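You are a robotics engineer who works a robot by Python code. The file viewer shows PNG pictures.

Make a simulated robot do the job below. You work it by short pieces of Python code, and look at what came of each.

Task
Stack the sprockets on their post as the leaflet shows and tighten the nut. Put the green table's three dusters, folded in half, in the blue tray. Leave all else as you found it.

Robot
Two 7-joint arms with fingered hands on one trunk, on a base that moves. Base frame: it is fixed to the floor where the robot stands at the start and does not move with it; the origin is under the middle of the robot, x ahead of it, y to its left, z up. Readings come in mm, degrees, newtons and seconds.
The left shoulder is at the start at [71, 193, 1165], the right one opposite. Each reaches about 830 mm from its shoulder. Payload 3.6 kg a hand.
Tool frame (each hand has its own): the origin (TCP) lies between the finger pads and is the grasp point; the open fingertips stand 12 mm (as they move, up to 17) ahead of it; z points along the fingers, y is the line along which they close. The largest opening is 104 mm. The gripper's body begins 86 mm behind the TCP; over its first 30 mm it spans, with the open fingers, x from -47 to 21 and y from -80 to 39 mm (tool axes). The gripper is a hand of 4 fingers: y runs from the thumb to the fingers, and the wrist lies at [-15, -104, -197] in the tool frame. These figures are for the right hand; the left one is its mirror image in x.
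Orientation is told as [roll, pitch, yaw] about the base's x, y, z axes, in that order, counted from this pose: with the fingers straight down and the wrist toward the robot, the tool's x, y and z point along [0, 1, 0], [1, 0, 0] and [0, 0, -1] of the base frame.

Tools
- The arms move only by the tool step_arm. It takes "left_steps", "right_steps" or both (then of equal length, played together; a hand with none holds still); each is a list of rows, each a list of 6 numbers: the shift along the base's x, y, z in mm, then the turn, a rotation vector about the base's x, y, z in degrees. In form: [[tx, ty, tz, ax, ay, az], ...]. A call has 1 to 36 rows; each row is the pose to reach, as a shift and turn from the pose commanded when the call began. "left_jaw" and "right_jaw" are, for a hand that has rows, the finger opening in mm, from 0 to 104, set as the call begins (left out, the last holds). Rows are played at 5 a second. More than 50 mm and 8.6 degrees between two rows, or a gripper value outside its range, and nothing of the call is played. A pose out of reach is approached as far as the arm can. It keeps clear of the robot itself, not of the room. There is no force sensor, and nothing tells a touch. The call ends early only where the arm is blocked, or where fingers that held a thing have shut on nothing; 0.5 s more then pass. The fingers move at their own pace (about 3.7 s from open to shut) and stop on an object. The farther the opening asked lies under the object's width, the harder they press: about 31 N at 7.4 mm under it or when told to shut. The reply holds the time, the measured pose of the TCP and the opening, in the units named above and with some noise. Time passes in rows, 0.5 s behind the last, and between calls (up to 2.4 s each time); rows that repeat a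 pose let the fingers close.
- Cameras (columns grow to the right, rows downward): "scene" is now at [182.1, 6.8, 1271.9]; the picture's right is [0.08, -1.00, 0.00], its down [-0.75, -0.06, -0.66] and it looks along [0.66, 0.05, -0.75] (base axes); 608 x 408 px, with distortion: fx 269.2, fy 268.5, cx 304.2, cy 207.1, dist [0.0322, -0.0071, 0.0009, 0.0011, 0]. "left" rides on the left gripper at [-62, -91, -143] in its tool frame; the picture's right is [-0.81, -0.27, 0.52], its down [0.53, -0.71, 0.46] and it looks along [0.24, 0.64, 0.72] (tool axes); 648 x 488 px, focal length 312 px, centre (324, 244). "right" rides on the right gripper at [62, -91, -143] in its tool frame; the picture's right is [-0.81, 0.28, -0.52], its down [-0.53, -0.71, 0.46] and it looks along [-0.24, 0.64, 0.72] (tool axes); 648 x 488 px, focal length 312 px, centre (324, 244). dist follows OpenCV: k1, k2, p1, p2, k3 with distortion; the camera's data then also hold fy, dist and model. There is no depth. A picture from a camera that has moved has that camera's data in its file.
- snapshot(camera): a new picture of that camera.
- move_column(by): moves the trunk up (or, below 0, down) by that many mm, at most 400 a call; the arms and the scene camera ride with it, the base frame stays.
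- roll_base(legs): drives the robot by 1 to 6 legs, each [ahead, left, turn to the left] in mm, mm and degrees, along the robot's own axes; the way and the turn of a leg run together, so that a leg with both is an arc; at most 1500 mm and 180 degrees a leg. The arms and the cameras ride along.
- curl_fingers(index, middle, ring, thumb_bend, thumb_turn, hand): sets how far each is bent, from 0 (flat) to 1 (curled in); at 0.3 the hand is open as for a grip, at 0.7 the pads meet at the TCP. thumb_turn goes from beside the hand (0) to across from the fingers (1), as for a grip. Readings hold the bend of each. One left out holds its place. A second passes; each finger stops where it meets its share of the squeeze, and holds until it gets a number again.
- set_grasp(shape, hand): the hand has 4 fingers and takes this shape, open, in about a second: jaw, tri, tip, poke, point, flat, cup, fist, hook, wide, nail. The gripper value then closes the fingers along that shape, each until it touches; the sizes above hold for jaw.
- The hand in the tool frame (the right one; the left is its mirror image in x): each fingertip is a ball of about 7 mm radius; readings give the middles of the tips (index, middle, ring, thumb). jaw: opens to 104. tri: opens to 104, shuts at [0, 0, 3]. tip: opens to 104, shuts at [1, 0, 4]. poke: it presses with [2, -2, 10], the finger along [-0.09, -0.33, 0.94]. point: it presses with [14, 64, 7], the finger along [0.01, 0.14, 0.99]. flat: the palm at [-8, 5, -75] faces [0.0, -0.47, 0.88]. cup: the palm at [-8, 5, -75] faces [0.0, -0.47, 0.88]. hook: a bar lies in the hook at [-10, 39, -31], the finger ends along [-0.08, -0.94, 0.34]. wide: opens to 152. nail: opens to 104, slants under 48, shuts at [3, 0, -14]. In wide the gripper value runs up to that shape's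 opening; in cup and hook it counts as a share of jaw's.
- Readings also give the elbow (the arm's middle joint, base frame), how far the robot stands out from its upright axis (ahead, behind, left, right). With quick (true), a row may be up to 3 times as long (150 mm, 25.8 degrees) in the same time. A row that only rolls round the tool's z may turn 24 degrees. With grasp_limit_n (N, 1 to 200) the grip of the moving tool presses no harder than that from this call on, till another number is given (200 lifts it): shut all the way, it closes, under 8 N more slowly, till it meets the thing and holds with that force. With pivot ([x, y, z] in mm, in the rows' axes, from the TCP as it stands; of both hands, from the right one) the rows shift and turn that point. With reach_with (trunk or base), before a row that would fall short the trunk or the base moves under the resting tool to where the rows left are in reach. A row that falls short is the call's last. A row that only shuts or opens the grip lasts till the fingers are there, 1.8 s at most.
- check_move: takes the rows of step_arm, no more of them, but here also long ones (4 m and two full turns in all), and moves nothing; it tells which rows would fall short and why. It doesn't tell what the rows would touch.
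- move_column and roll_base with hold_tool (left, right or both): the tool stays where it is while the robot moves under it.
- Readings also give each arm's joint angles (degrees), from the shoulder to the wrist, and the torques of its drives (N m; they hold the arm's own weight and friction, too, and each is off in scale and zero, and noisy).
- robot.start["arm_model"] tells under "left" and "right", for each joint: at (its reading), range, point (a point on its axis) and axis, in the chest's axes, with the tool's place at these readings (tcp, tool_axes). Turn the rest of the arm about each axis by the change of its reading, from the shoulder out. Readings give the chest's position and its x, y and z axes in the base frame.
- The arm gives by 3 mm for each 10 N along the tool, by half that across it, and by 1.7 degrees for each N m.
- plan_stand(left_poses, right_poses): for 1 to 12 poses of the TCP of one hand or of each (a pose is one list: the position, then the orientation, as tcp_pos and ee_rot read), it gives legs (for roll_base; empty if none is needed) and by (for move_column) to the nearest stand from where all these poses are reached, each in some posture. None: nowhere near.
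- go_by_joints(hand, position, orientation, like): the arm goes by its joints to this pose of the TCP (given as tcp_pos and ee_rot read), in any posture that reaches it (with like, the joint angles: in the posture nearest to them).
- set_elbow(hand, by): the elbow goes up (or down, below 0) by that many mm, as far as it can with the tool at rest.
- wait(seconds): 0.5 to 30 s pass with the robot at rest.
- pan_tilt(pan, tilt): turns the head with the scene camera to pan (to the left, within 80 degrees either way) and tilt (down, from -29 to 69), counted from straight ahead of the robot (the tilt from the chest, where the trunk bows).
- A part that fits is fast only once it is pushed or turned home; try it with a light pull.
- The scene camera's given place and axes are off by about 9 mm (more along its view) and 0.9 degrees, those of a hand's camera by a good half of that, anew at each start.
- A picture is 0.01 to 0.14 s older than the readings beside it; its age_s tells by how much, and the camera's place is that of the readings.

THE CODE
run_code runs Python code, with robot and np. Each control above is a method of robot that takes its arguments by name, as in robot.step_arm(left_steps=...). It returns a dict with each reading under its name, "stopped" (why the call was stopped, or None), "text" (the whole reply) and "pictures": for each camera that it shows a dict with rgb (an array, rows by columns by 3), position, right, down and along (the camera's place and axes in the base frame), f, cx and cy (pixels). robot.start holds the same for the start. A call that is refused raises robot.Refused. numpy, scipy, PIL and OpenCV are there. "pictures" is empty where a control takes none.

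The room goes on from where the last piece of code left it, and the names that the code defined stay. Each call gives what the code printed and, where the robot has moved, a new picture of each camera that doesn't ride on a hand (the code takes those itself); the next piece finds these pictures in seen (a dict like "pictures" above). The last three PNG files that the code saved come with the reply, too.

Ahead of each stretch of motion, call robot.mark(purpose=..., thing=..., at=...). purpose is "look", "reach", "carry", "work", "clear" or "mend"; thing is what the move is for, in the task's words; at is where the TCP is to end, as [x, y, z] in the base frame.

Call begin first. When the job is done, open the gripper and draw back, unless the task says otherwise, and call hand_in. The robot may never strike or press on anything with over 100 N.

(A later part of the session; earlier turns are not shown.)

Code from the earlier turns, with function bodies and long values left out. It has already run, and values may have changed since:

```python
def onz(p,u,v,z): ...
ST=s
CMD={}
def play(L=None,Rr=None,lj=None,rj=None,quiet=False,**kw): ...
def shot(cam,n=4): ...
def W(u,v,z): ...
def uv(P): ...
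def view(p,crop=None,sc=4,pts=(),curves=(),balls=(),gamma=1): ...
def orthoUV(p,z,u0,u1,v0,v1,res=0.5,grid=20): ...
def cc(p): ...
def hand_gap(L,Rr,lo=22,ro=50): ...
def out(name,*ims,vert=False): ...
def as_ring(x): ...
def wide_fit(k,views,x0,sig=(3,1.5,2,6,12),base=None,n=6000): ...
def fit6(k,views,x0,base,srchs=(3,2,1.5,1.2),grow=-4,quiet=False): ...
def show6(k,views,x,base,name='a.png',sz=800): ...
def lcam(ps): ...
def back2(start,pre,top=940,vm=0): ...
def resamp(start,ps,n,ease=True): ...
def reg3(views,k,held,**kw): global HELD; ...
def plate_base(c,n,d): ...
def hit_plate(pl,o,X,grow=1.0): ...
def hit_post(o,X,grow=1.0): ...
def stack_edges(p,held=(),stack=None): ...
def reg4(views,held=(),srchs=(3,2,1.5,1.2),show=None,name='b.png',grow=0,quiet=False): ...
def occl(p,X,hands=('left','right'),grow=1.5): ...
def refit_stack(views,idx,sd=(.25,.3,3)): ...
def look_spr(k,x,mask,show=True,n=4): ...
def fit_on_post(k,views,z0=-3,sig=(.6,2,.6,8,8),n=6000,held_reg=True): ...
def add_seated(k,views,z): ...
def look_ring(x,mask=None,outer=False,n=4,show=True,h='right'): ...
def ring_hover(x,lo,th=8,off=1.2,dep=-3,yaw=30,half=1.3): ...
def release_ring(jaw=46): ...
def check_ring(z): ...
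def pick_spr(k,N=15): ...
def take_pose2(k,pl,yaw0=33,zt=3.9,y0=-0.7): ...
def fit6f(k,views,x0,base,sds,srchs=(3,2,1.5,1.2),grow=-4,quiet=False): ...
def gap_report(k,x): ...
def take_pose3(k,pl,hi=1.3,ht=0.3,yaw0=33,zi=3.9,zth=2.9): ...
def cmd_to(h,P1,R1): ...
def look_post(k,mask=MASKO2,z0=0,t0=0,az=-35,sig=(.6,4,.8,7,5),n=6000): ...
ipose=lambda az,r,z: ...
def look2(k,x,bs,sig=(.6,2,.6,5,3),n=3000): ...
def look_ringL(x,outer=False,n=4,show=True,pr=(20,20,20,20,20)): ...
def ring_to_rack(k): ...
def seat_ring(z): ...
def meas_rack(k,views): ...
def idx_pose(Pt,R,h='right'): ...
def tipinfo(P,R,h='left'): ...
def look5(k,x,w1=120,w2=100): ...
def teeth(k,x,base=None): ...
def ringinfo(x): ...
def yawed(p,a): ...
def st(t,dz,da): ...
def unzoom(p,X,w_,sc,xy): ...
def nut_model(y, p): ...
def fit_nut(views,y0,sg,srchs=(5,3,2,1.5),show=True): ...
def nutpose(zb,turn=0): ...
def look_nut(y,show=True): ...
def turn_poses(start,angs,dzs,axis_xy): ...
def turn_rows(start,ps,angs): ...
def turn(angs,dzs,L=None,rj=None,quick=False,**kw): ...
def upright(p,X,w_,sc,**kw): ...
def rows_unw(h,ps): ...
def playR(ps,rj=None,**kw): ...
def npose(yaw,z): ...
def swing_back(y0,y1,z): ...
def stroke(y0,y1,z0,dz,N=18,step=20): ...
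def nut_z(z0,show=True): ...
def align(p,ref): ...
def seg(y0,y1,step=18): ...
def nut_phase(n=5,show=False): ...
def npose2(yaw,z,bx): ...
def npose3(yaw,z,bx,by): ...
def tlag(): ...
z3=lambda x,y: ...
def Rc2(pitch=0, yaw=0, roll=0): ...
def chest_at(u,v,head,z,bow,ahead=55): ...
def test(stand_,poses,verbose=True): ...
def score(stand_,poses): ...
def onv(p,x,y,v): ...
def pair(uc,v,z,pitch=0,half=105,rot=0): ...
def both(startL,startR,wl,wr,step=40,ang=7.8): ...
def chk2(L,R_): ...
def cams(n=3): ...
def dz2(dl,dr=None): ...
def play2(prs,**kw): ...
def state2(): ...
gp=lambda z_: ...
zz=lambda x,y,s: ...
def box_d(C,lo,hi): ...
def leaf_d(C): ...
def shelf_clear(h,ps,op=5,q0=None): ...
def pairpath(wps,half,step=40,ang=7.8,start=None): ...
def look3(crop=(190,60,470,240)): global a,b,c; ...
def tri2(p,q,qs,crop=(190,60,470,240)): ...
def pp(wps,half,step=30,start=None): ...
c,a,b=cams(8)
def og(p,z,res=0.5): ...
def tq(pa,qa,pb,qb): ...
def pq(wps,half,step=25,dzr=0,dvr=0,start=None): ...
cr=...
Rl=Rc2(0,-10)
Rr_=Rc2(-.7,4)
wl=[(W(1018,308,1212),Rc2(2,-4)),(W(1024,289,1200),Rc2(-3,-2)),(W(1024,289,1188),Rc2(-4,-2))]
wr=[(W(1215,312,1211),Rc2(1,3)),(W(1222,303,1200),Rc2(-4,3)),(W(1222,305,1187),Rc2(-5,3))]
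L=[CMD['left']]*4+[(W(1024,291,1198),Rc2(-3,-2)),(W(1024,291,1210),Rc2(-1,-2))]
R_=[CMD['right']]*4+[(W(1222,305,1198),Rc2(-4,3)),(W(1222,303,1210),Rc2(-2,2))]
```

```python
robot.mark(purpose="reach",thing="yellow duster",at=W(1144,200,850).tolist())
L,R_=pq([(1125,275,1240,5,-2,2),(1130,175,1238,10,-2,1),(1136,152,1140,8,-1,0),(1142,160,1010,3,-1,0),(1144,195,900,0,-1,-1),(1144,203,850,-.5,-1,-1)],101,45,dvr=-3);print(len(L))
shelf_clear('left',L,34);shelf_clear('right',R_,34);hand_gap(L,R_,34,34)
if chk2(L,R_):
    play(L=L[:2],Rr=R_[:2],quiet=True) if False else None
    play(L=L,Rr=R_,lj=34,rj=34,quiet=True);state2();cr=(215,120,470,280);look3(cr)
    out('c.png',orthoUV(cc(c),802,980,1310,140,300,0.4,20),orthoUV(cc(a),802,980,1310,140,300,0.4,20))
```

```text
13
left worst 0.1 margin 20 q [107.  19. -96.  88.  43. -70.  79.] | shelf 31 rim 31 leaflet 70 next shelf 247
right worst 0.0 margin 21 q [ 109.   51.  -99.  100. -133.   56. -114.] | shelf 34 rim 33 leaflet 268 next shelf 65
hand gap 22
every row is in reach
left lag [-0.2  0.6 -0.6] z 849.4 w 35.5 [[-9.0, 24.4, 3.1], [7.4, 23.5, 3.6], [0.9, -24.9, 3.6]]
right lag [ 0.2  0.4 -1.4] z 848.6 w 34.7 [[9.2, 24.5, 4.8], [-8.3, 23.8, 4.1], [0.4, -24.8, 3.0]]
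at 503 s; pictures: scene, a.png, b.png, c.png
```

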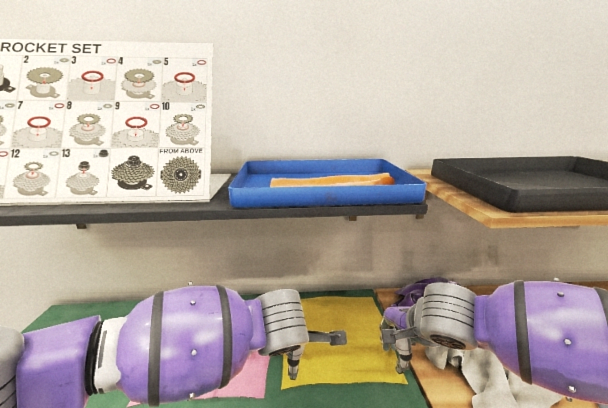

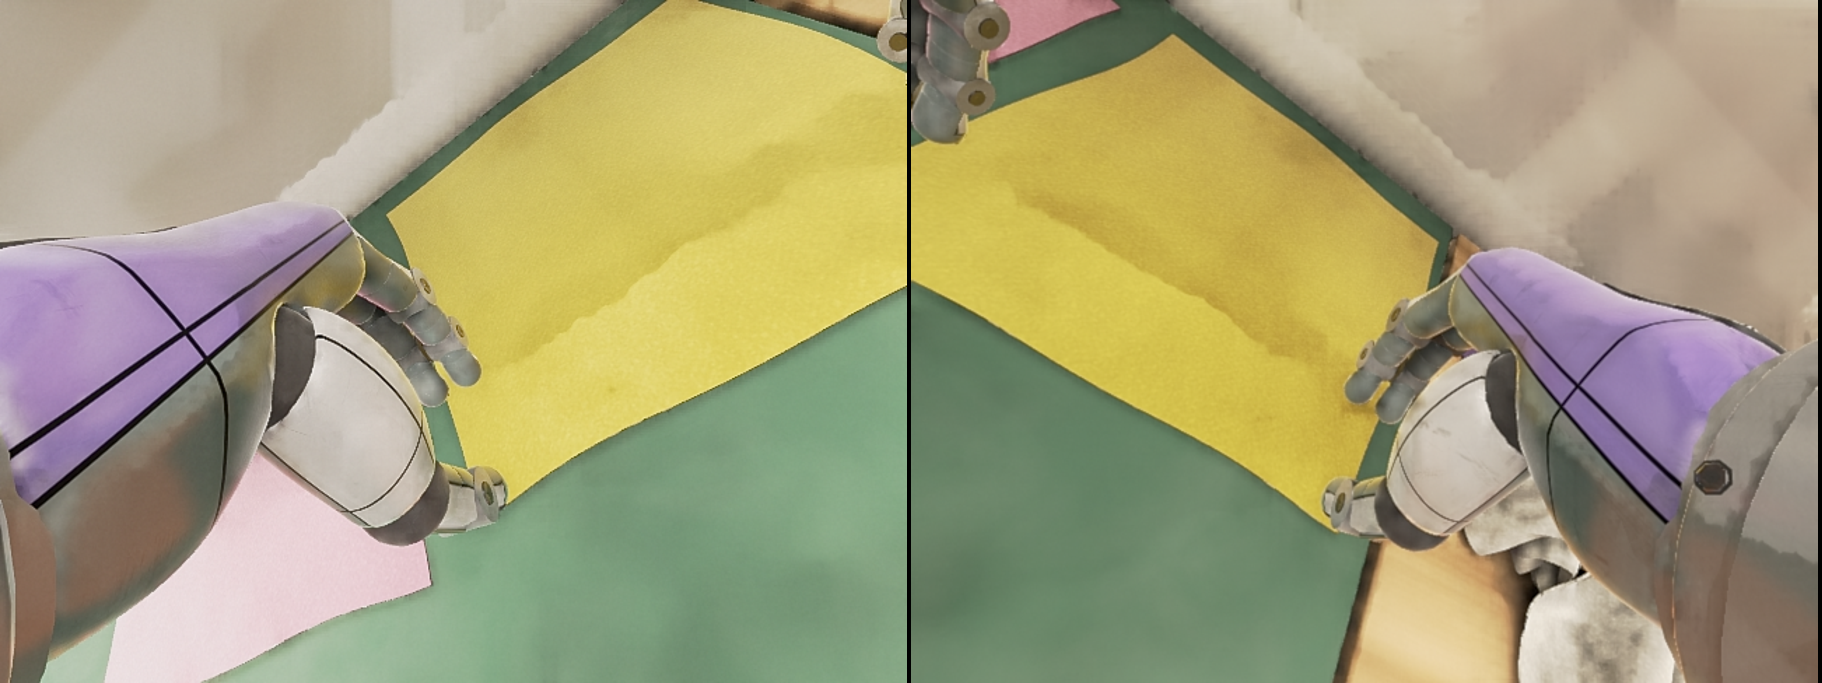

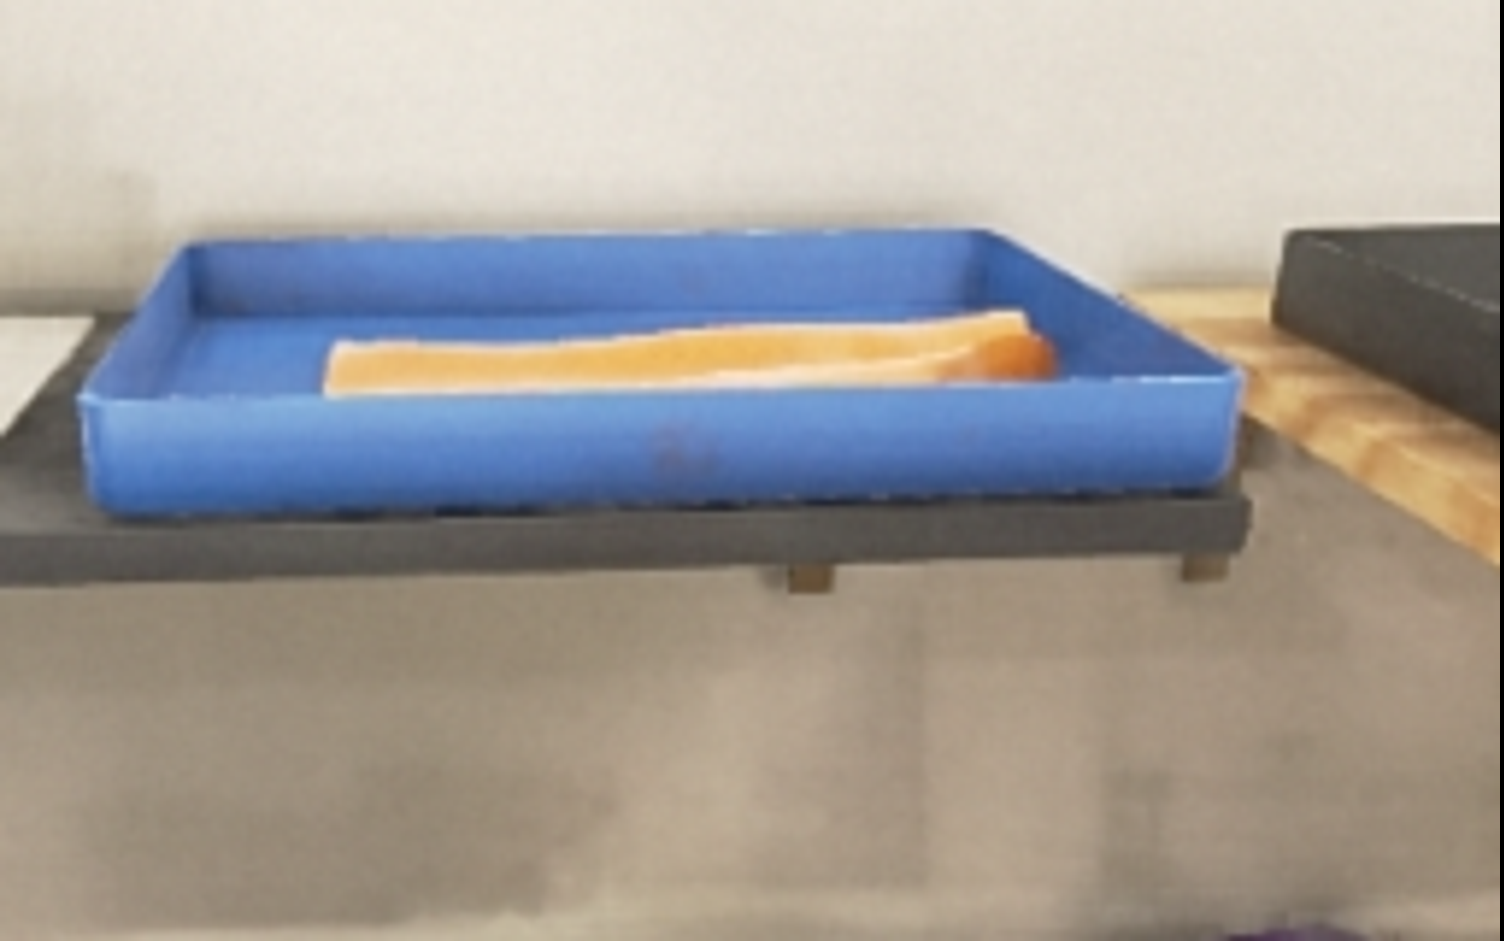

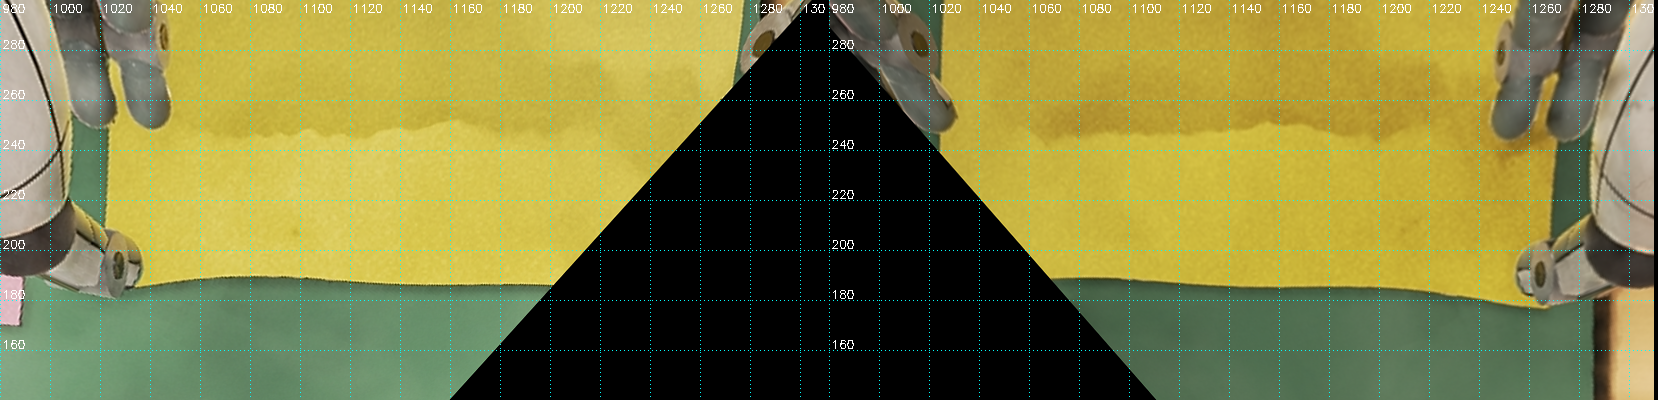

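```python
robot.mark(purpose="reach",thing="yellow duster",at=W(1145,211,812).tolist())
Rl=Rc2(-.7,-1);Rr_=Rc2(-1,-1)
pl=lambda z:(W(1046,213,z),Rl);pr=lambda z:(W(1245,208,z),Rr_)
play(L=[(W(1045,210,834),Rl),pl(821),pl(814),pl(810.5),pl(809.2)],Rr=[(W(1245,205,834),Rr_),pr(821),pr(814),pr(810.5),pr(809.2)],quiet=True);state2()
```

```text
left lag [-0.3  2.2  4.2] z 813.4 w 35.5 [[-9.0, 24.4, 3.1], [7.4, 23.5, 3.6], [0.9, -24.9, 3.6]]
right lag [-0.4  1.6  3.3] z 812.5 w 34.3 [[8.9, 23.0, 4.0], [-9.0, 23.6, 2.8], [0.4, -24.8, 3.0]]
at 504 s; pictures: scene
```

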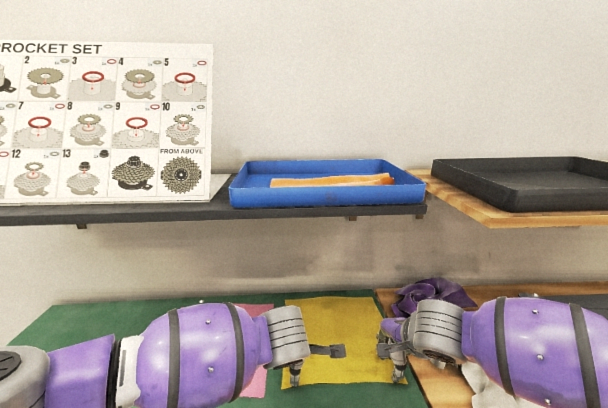

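```python
try: play(L=[CMD['left']]*8,Rr=[CMD['right']]*8,lj=0,rj=0,quiet=True,grasp_limit_n=14)
except RuntimeError as e: print(e)
state2()
robot.mark(purpose="carry",thing="yellow duster",at=W(1145,208,850).tolist())
try: play(L=[pl(818),pl(832),(W(1046,211,850),Rl)],Rr=[pr(818),pr(832),(W(1245,207,850),Rr_)],quiet=True)
except RuntimeError as e: print(e)
state2();look3((250,270,450,408))
```

```text
STOPPED stopped in row 1 (right hand): the held thing left the tool; the commanded pose is now the measured one
time: 506.3
left_tcp_pos: [1066.4, 68.0, 813.2]
left_ee_rot: [-0.3, 0.0, 81.0]
left_gripper_width: 11.7
left_shape: tri
left_bend: [0.66, 0.7, 1.0, 0.75, 1.0]
left_fingertips: [[-7.8, 14.8, 3.6], [10.4, 8.8, 2.4], [25.0, -6.0, -63.1], [-2.6, 3.5, -2.5]]
left_joint angles: [102.7, 16.6, -96.4, 81.3, 39.4, -65.2, 78.5]
left_joint torques: [13.62, -0.28, 6.55, 0.73, -0.3, 0.02, -0.1]
left_elbow: [772.0, -132.0, 1080.0]
right_tcp_pos: [1261.2, 34.3, 813.3]
right_ee_rot: [0.0, 0.1, 81.1]
right_gripper_width: 5.1
right_shape: tri
right_bend: [0.64, 0.65, 0.95, 0.7, 1.0]
right_fingertips: [[8.7, 15.0
t 506.3 stopped stopped in row 1 (right hand): the held thing left the tool; the commanded pose is now the measured one base [968.2, -528.7, 82.0] chest [979.6, -477.2, 1175.8]
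left [1066.4, 68.0, 813.2] [-0.3, 0.0, 81.0] w 11.7 q [102.7, 16.6, -96.4, 81.3, 39.4, -65.2, 78.5] elb [772.0, -132.0, 1080.0]
right [1261.2, 34.3, 813.3] [0.0, 0.1, 81.1] w 5.1 q [105.6, 47.9, -100.6, 94.0, -136.4, 50.9, -112.2] elb [1414.0, -294.0, 1110.0]
move ended short
left lag [0. 0. 0.] z 813.2 w 11.7 [[-7.8, 14.8, 3.6], [10.4, 8.8, 2.4], [-2.6, 3.5, -2.5]]
right lag [0. 0. 0.] z 813.3 w 5.1 [[8.7, 15.0, 4.4], [-8.5, 12.9, 4.7], [0.2, -7.2, 3.7]]
left lag [-0.3  0.2 -0.9] z 849.1 w 5.1 [[-8.1, 10.7, 3.0], [7.7, 6.2, 0.7], [-1.0, 3.9, -1.0]]
right lag [ 0.   0.6 -1. ] z 849.0 w 0.0 [[9.0, 6.2, 4.4], [-9.3, 4.8, 2.4], [0.0, -2.5, 1.5]]
at 508 s; pictures: scene, a.png, b.png
```

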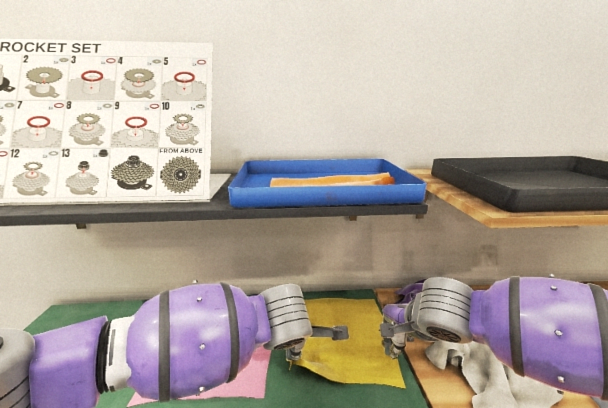

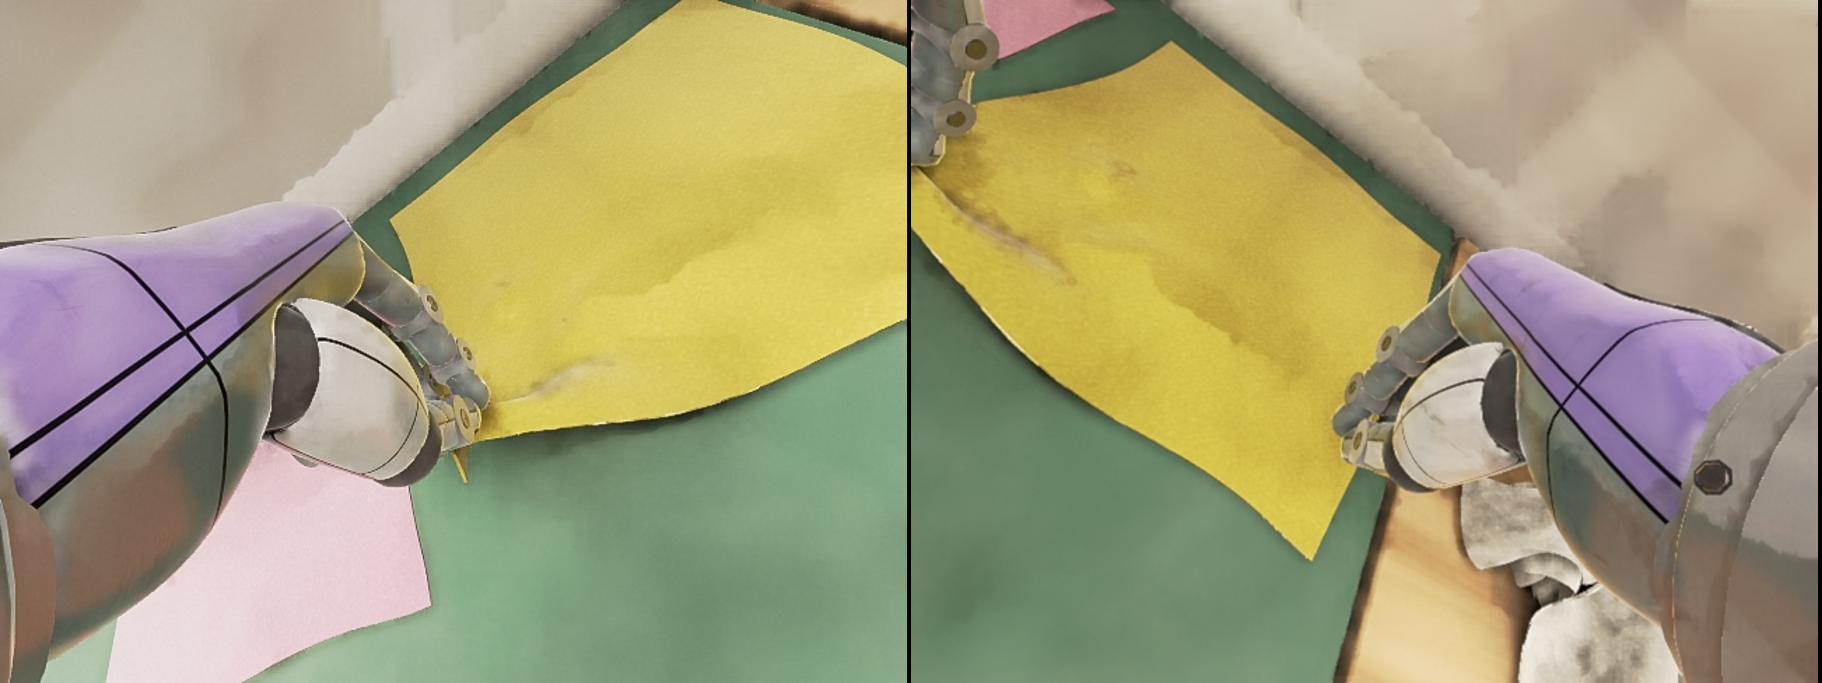

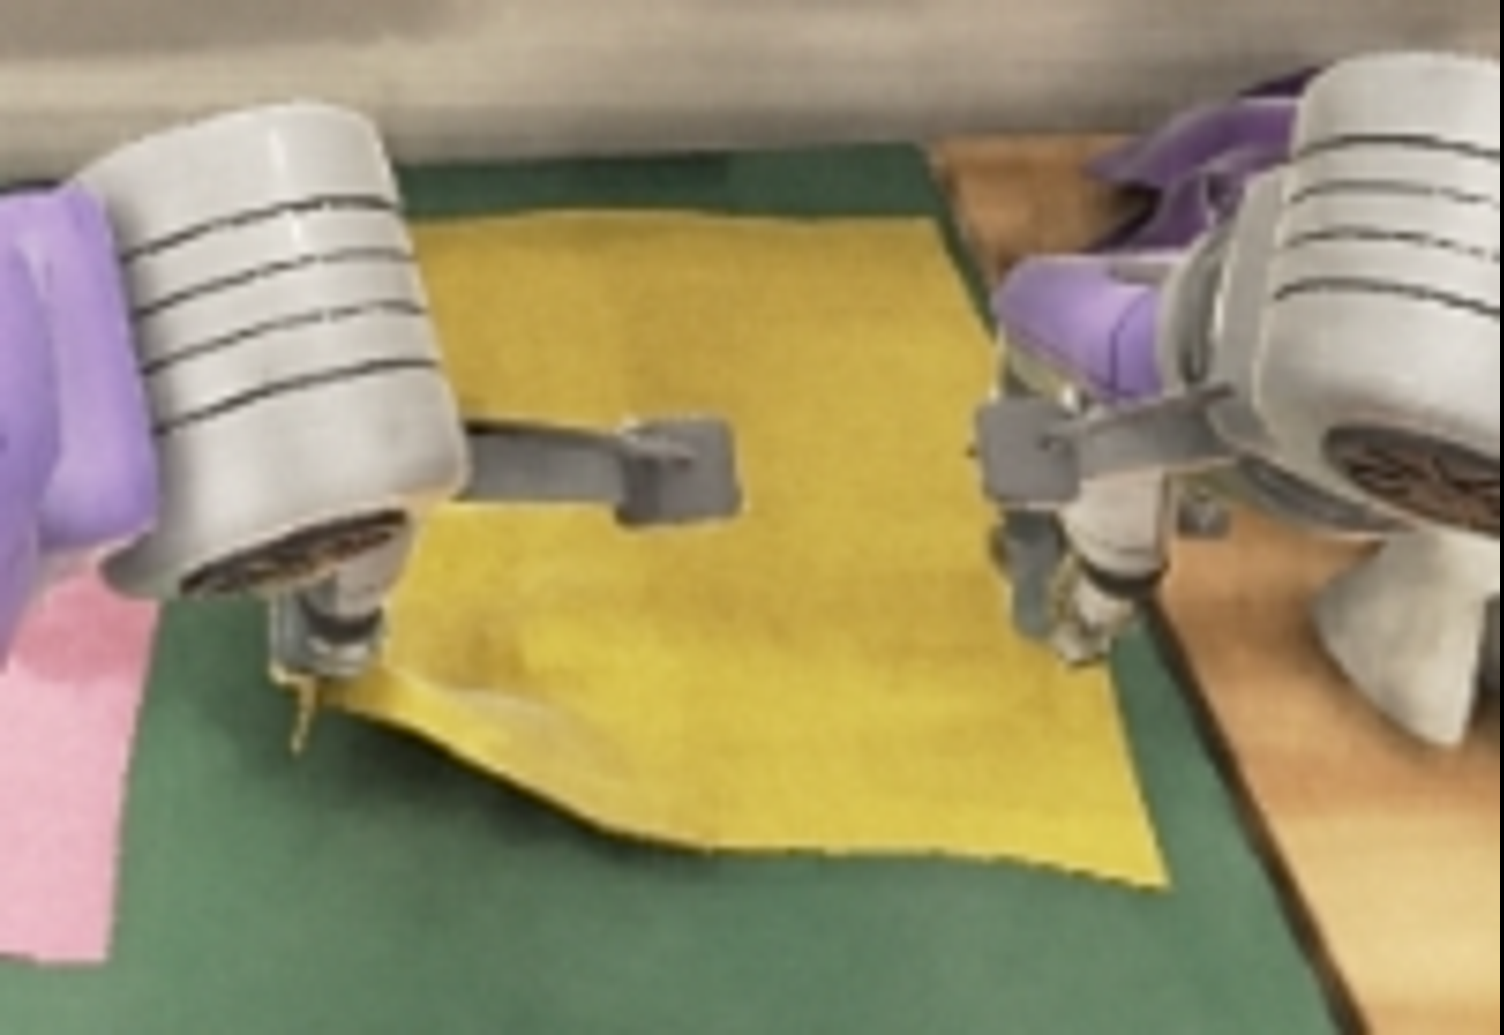

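```python
X=uv(onz(cc(a),*zz(1311-911,560,1.4),802));H=uv(onz(cc(a),*zz(1262-911,516,1.4),802));E=uv(onz(cc(a),*zz(1338-911,505,1.4),802));print(X.round(0),H.round(0),E.round(0))
robot.mark(purpose="mend",thing="yellow duster's right corner",at=W(X[0]-22,H[1]+27,812).tolist())
u_,v_=X[0]-22,H[1]+27
Rr_=Rc2(1.3,-1);pr=lambda z:(W(u_,v_,z),Rr_)
play(Rr=[pr(845),pr(838),pr(831),pr(825),pr(820),pr(816),pr(812.5),pr(810.6)],rj=32,quiet=True);state2();print(ST['right_ee_rot'])
```

```text
[1260.  168.  802.] [1231.  176.  802.] [1264.  196.  802.]
left lag [-0.1 -0.2 -1. ] z 849.0 w 5.1 [[-8.1, 10.7, 3.0], [9.0, 5.2, 1.2], [-2.2, 4.3, -0.7]]
right lag [-0.4  1.5  2.1] z 812.7 w 32.4 [[9.2, 22.5, 4.6], [-9.3, 22.4, 3.9], [-0.1, -23.2, 3.1]]
[0.1, -0.9, 81.1]
at 510 s; pictures: scene
```

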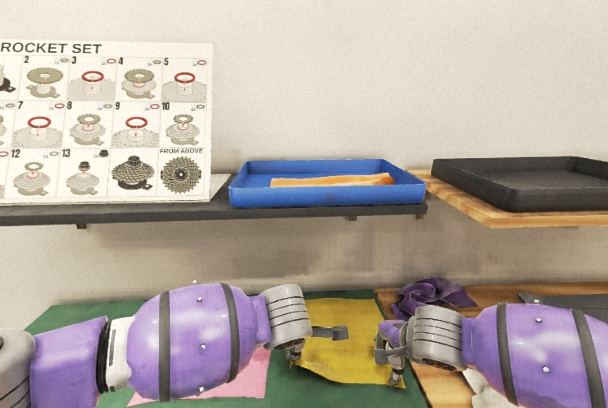

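```python
def pinch(tg,lim=15,n=8):
    kw={('lj' if h=='left' else 'rj'):0 for h in tg}
    for k in range(2):
        try:
            play(L=[tg['left']]*n if 'left' in tg else None,Rr=[tg['right']]*n if 'right' in tg else None,quiet=True,grasp_limit_n=lim,**kw);break
        except RuntimeError as e: print(e);n=3
Rr_=Rc2(2.6,-1)
pinch({'right':(W(u_,v_,810.6),Rr_)});state2();print(ST['right_ee_rot'])
robot.mark(purpose="carry",thing="yellow duster",at=W(1145,208,850).tolist())
try: play(Rr=[(W(u_,v_,818),Rr_),(W(u_+1,v_,832),Rr_),(W(u_+3,v_,850),Rc2(1,-1))],quiet=True)
except RuntimeError as e: print(e)
state2();look3((250,270,450,408))
```

```text
left lag [ 0.1 -0.1 -1. ] z 849.0 w 5.1 [[-8.1, 10.7, 3.0], [9.0, 5.2, 1.2], [-2.2, 4.3, -0.7]]
right lag [-0.3  0.4  0.6] z 811.2 w 1.2 [[7.6, -3.4, 1.8], [-9.2, -4.9, -0.3], [-0.2, -12.0, 1.2]]
[0.1, -2.2, 81.1]
left lag [-0.   0.3 -1.1] z 848.9 w 5.1 [[-8.1, 10.7, 3.0], [9.0, 5.2, 1.2], [-2.2, 4.3, -0.7]]
right lag [ 0.8  1.  -1.2] z 848.8 w 0.8 [[7.9, -0.3, 3.9], [-9.7, -3.1, 1.7], [0.5, -7.5, 1.1]]
at 513 s; pictures: scene, a.png, b.png
```

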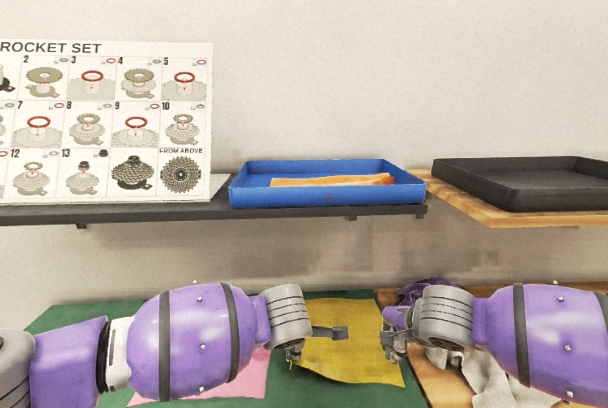

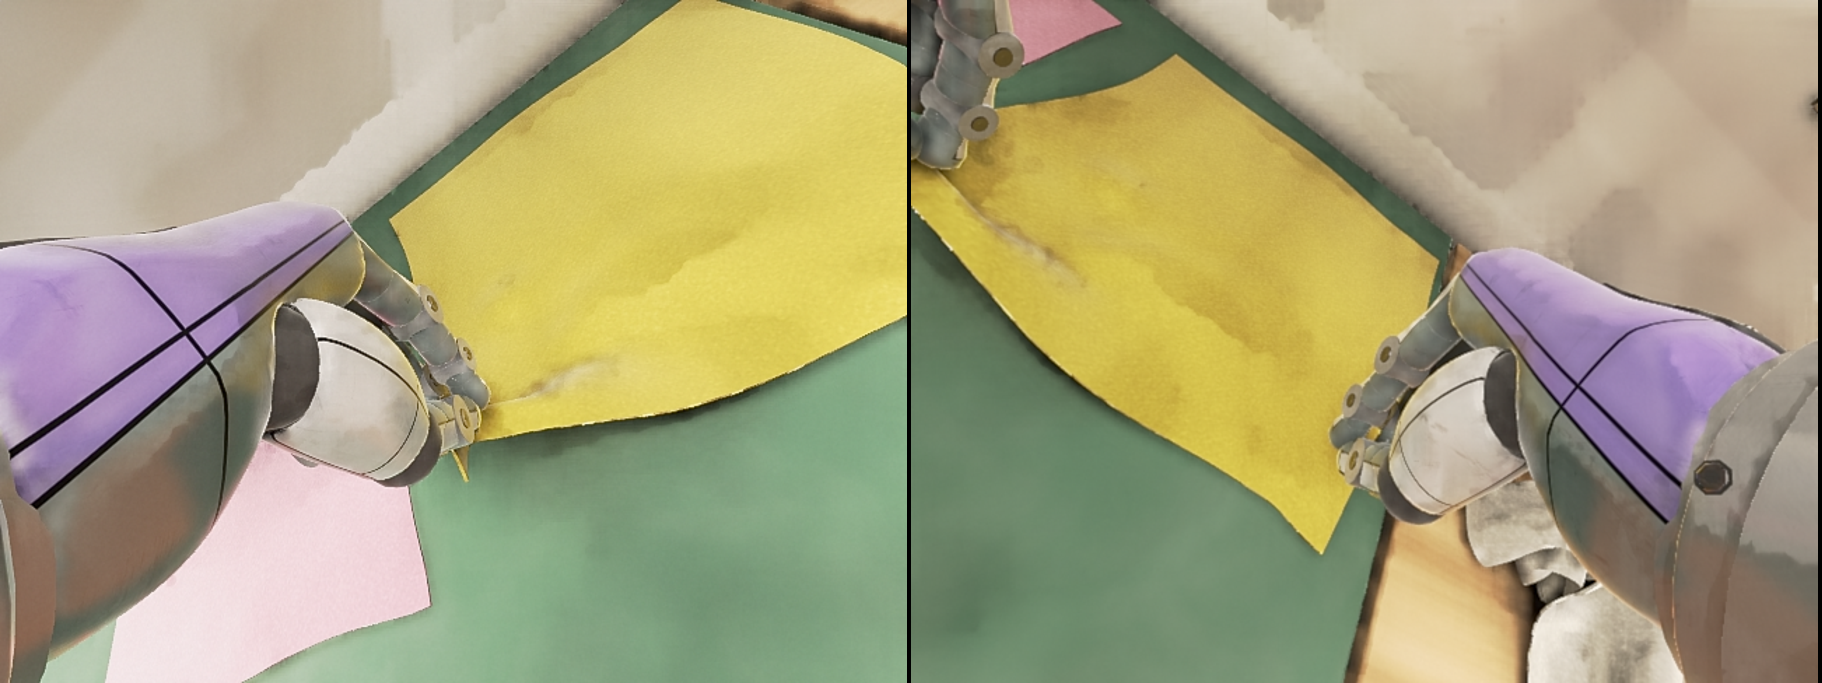

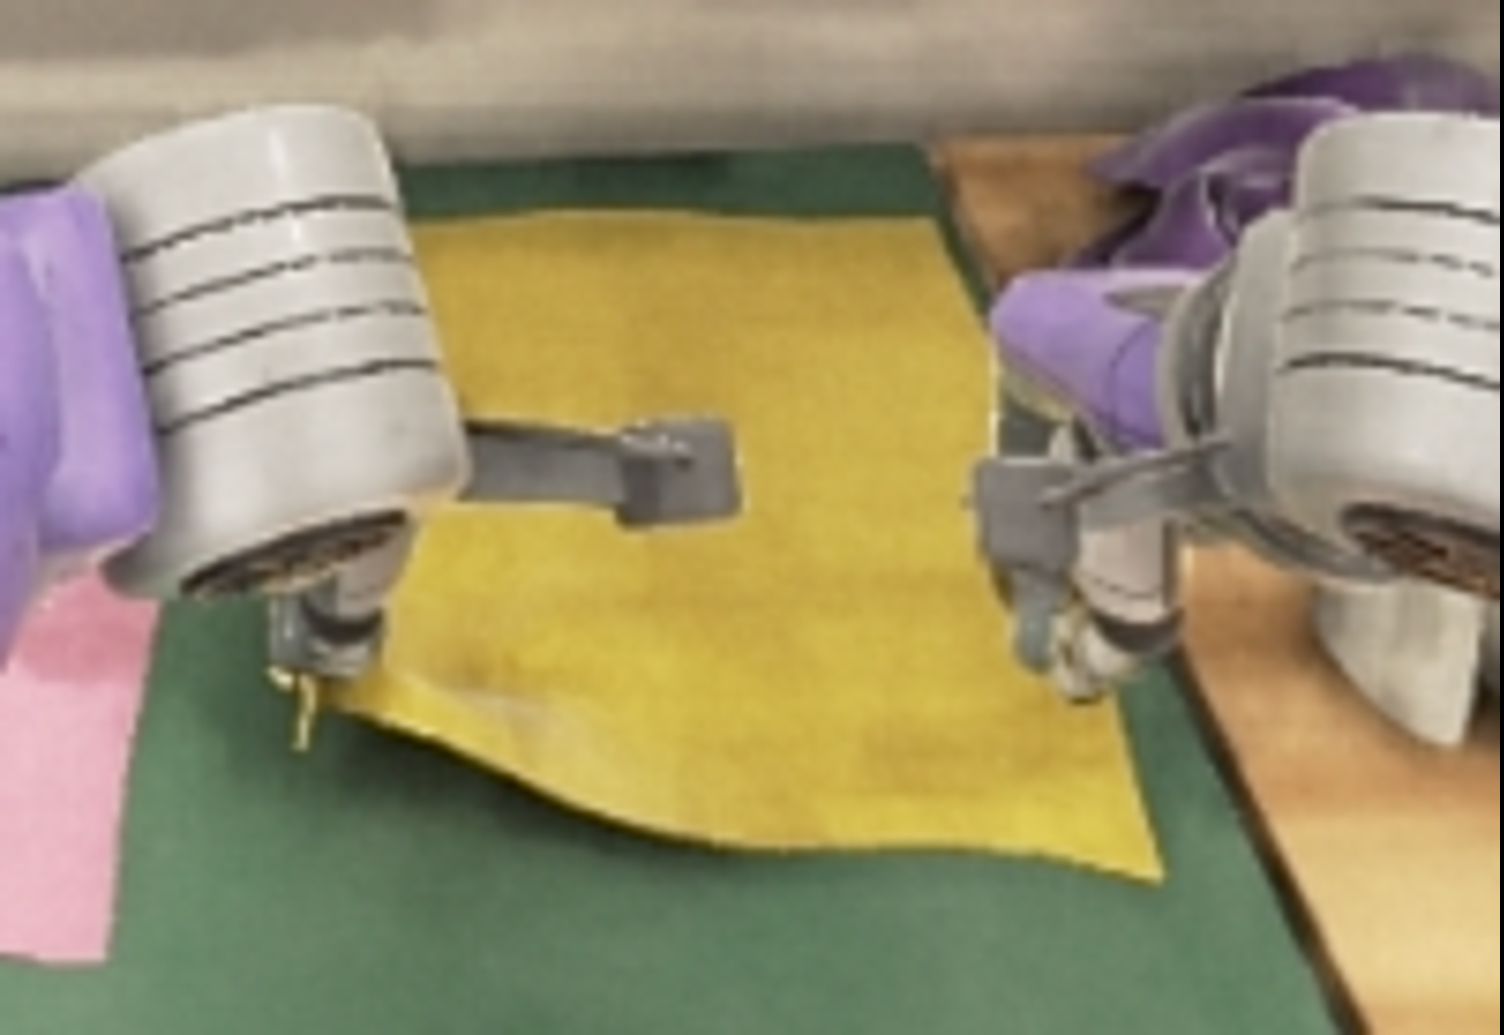

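```python
X=uv(onz(cc(a),*zz(1323-911,554,1.4),802));H=uv(onz(cc(a),*zz(1275-911,508,1.4),802));print(X.round(0),H.round(0))
u_,v_=X[0]-21,H[1]+38
robot.mark(purpose="mend",thing="yellow duster's right corner",at=W(u_,v_,812).tolist())
Rr_=Rc2(0.5,-1);pr=lambda z:(W(u_,v_,z),Rr_)
play(Rr=[(W(u_,v_-6,846),Rr_),pr(842),pr(838),pr(834),pr(830),pr(826),pr(822),pr(818),pr(814),pr(810.5),pr(808.4)],rj=52,quiet=True);state2();print(ST['right_ee_rot'])
try: play(Rr=[CMD['right']]*6,rj=20,quiet=True,grasp_limit_n=20)
except RuntimeError as e: print(e)
state2();a=shot('right',3);c=shot('left',3);out('a.png',view(a,(200,180,460,420),4,gamma=1.2))
```

```text
[1260.  170.  802.] [1231.  179.  802.]
left lag [-0.  -0.4 -1. ] z 849.0 w 5.1 [[-8.1, 10.7, 3.0], [9.0, 5.2, 1.2], [-2.2, 4.3, -0.7]]
right lag [0.2 1.6 4. ] z 812.4 w 52.3 [[9.5, 33.4, 3.6], [-8.5, 31.9, 3.6], [0.1, -34.7, 2.1]]
[0.2, -0.4, 81.0]
left lag [-0.1 -0.1 -1. ] z 849.0 w 5.1 [[-8.1, 10.7, 3.0], [9.0, 5.2, 1.2], [-2.2, 4.3, -0.7]]
right lag [0.  3.4 3.5] z 811.9 w 9.4 [[7.3, 9.0, 4.4], [-8.6, 9.7, 3.3], [1.4, -9.3, 1.1]]
at 518 s; pictures: scene, a.png
```

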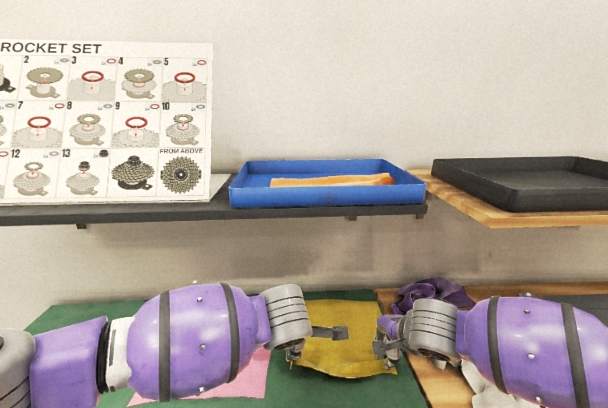

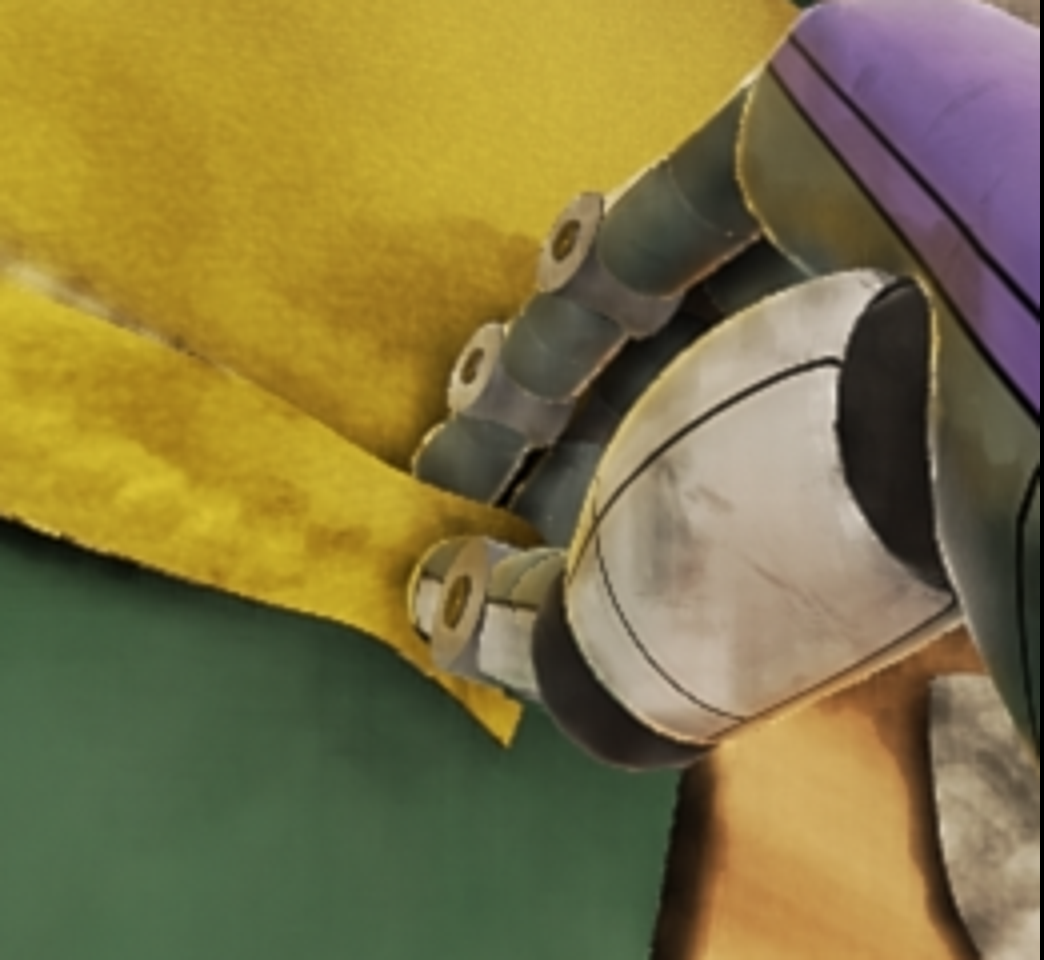

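```python
pinch({'right':(W(u_,v_,810),Rr_)},lim=15,n=4);state2()
robot.mark(purpose="carry",thing="yellow duster",at=W(1145,205,875).tolist())
L,R_=both(CMD['left'],CMD['right'],[(W(1046,209,856),Rc2(0,-1)),(W(1046,200,878),Rc2(1,-1))],[(W(u_,v_-2,835),Rr_),(W(u_+2,202,878),Rc2(1,-1))],14,6)
try: play(L=L,Rr=R_,quiet=True)
except RuntimeError as e: print(e)
state2();look3((250,250,450,408))
```

```text
left lag [ 0.1  0.  -1. ] z 849.0 w 5.1 [[-8.1, 10.7, 3.0], [9.0, 5.2, 1.2], [-2.2, 4.3, -0.7]]
right lag [0.5 3.1 2. ] z 812.0 w 5.1 [[8.4, 7.0, 4.0], [-8.9, 7.5, 2.6], [2.2, -7.0, 1.3]]
left lag [-0.5  0.5 -1.4] z 876.6 w 5.1 [[-8.1, 10.7, 3.0], [9.0, 5.2, 1.2], [-2.2, 4.3, -0.7]]
right lag [-0.2  0.5 -1.4] z 876.6 w 3.5 [[8.4, 7.0, 4.0], [-9.2, 5.9, 2.1], [1.8, -6.0, 0.5]]
at 521 s; pictures: scene, a.png, b.png
```

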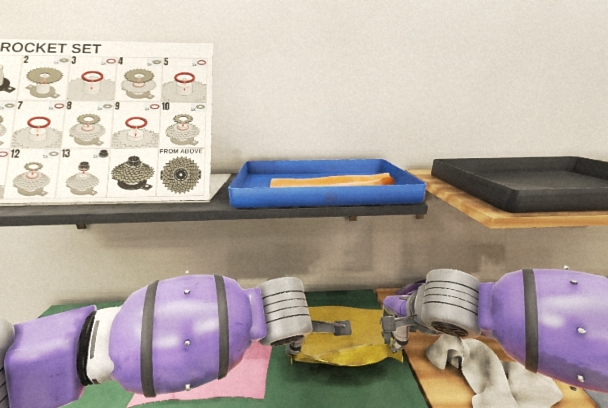

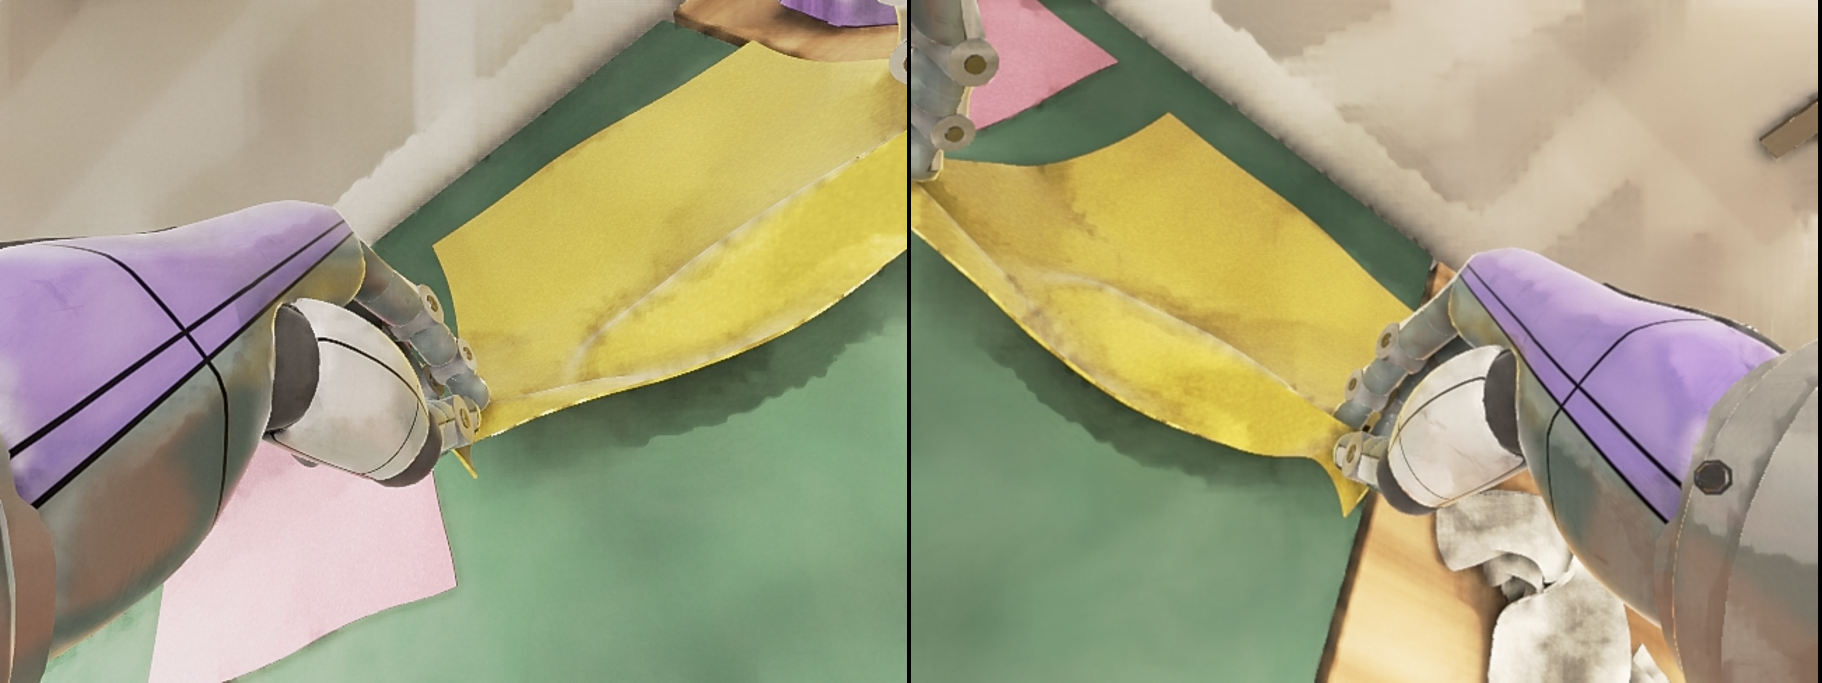

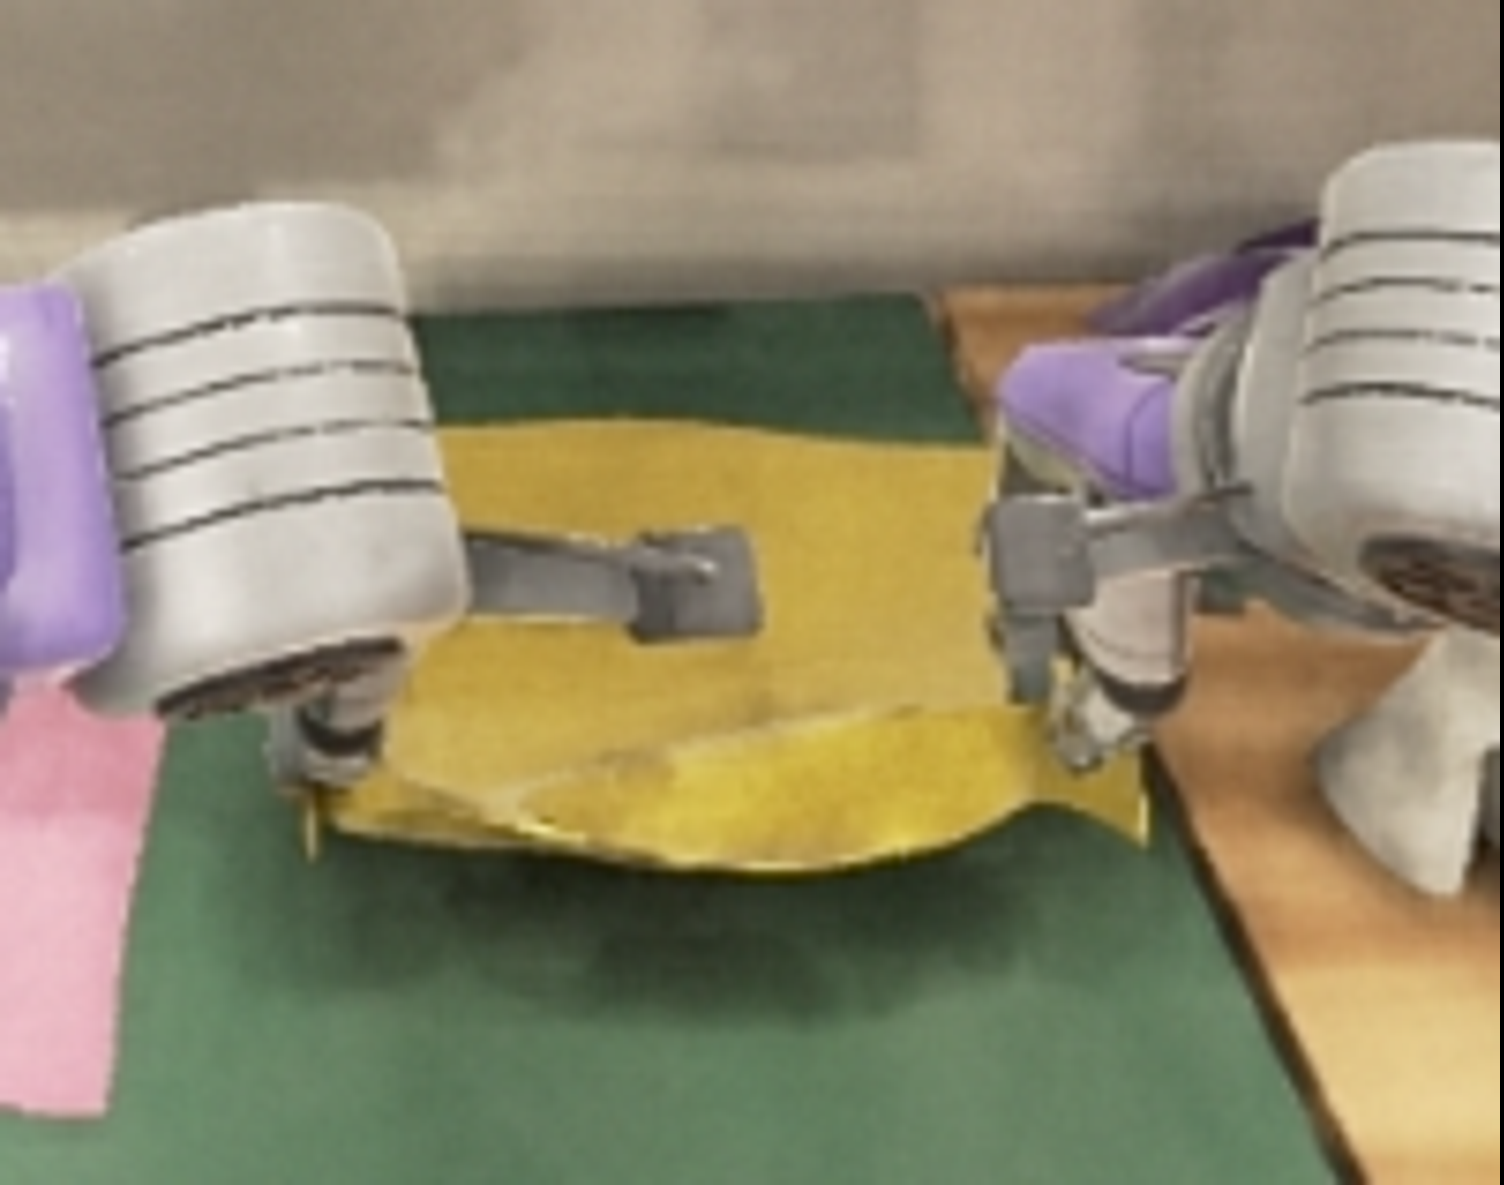

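```python
robot.mark(purpose="carry",thing="yellow duster",at=W(1116,190,1398).tolist())
L,R_=pq([(1143,172,960,5,-1,-1),(1135,152,1080,12,-2,0),(1123,152,1230,19,-3,1),(1117,165,1350,22,-4,2),(1116,190,1398,22,-4,2)],101,38,dzr=-10);print(len(L))
shelf_clear('left',L);shelf_clear('right',R_);hand_gap(L,R_,5,5)
if chk2(L,R_):
    play(L=L,Rr=R_,quiet=True);state2();cr=(200,0,480,260);look3(cr)
```

```text
15
left worst 0.0 margin 16 q [154.  15. -69.  70.  66. -93.  47.] | shelf 46 rim 54 leaflet 121 next shelf 253
right worst 0.0 margin 13 q [ 157.   38.  -76.   80. -105.   87. -141.] | shelf 47 rim 55 leaflet 314 next shelf 75
hand gap 18
every row is in reach
left lag [ 0.2  0.2 -1.5] z 1396.5 w 4.7 [[-8.1, 10.7, 3.0], [9.0, 5.2, 1.2], [-1.0, 4.0, -1.3]]
right lag [-0.   0.7 -1.6] z 1386.4 w 3.5 [[8.4, 7.0, 4.0], [-9.2, 5.9, 2.1], [1.8, -6.0, 0.5]]
at 525 s; pictures: scene, a.png, b.png
```

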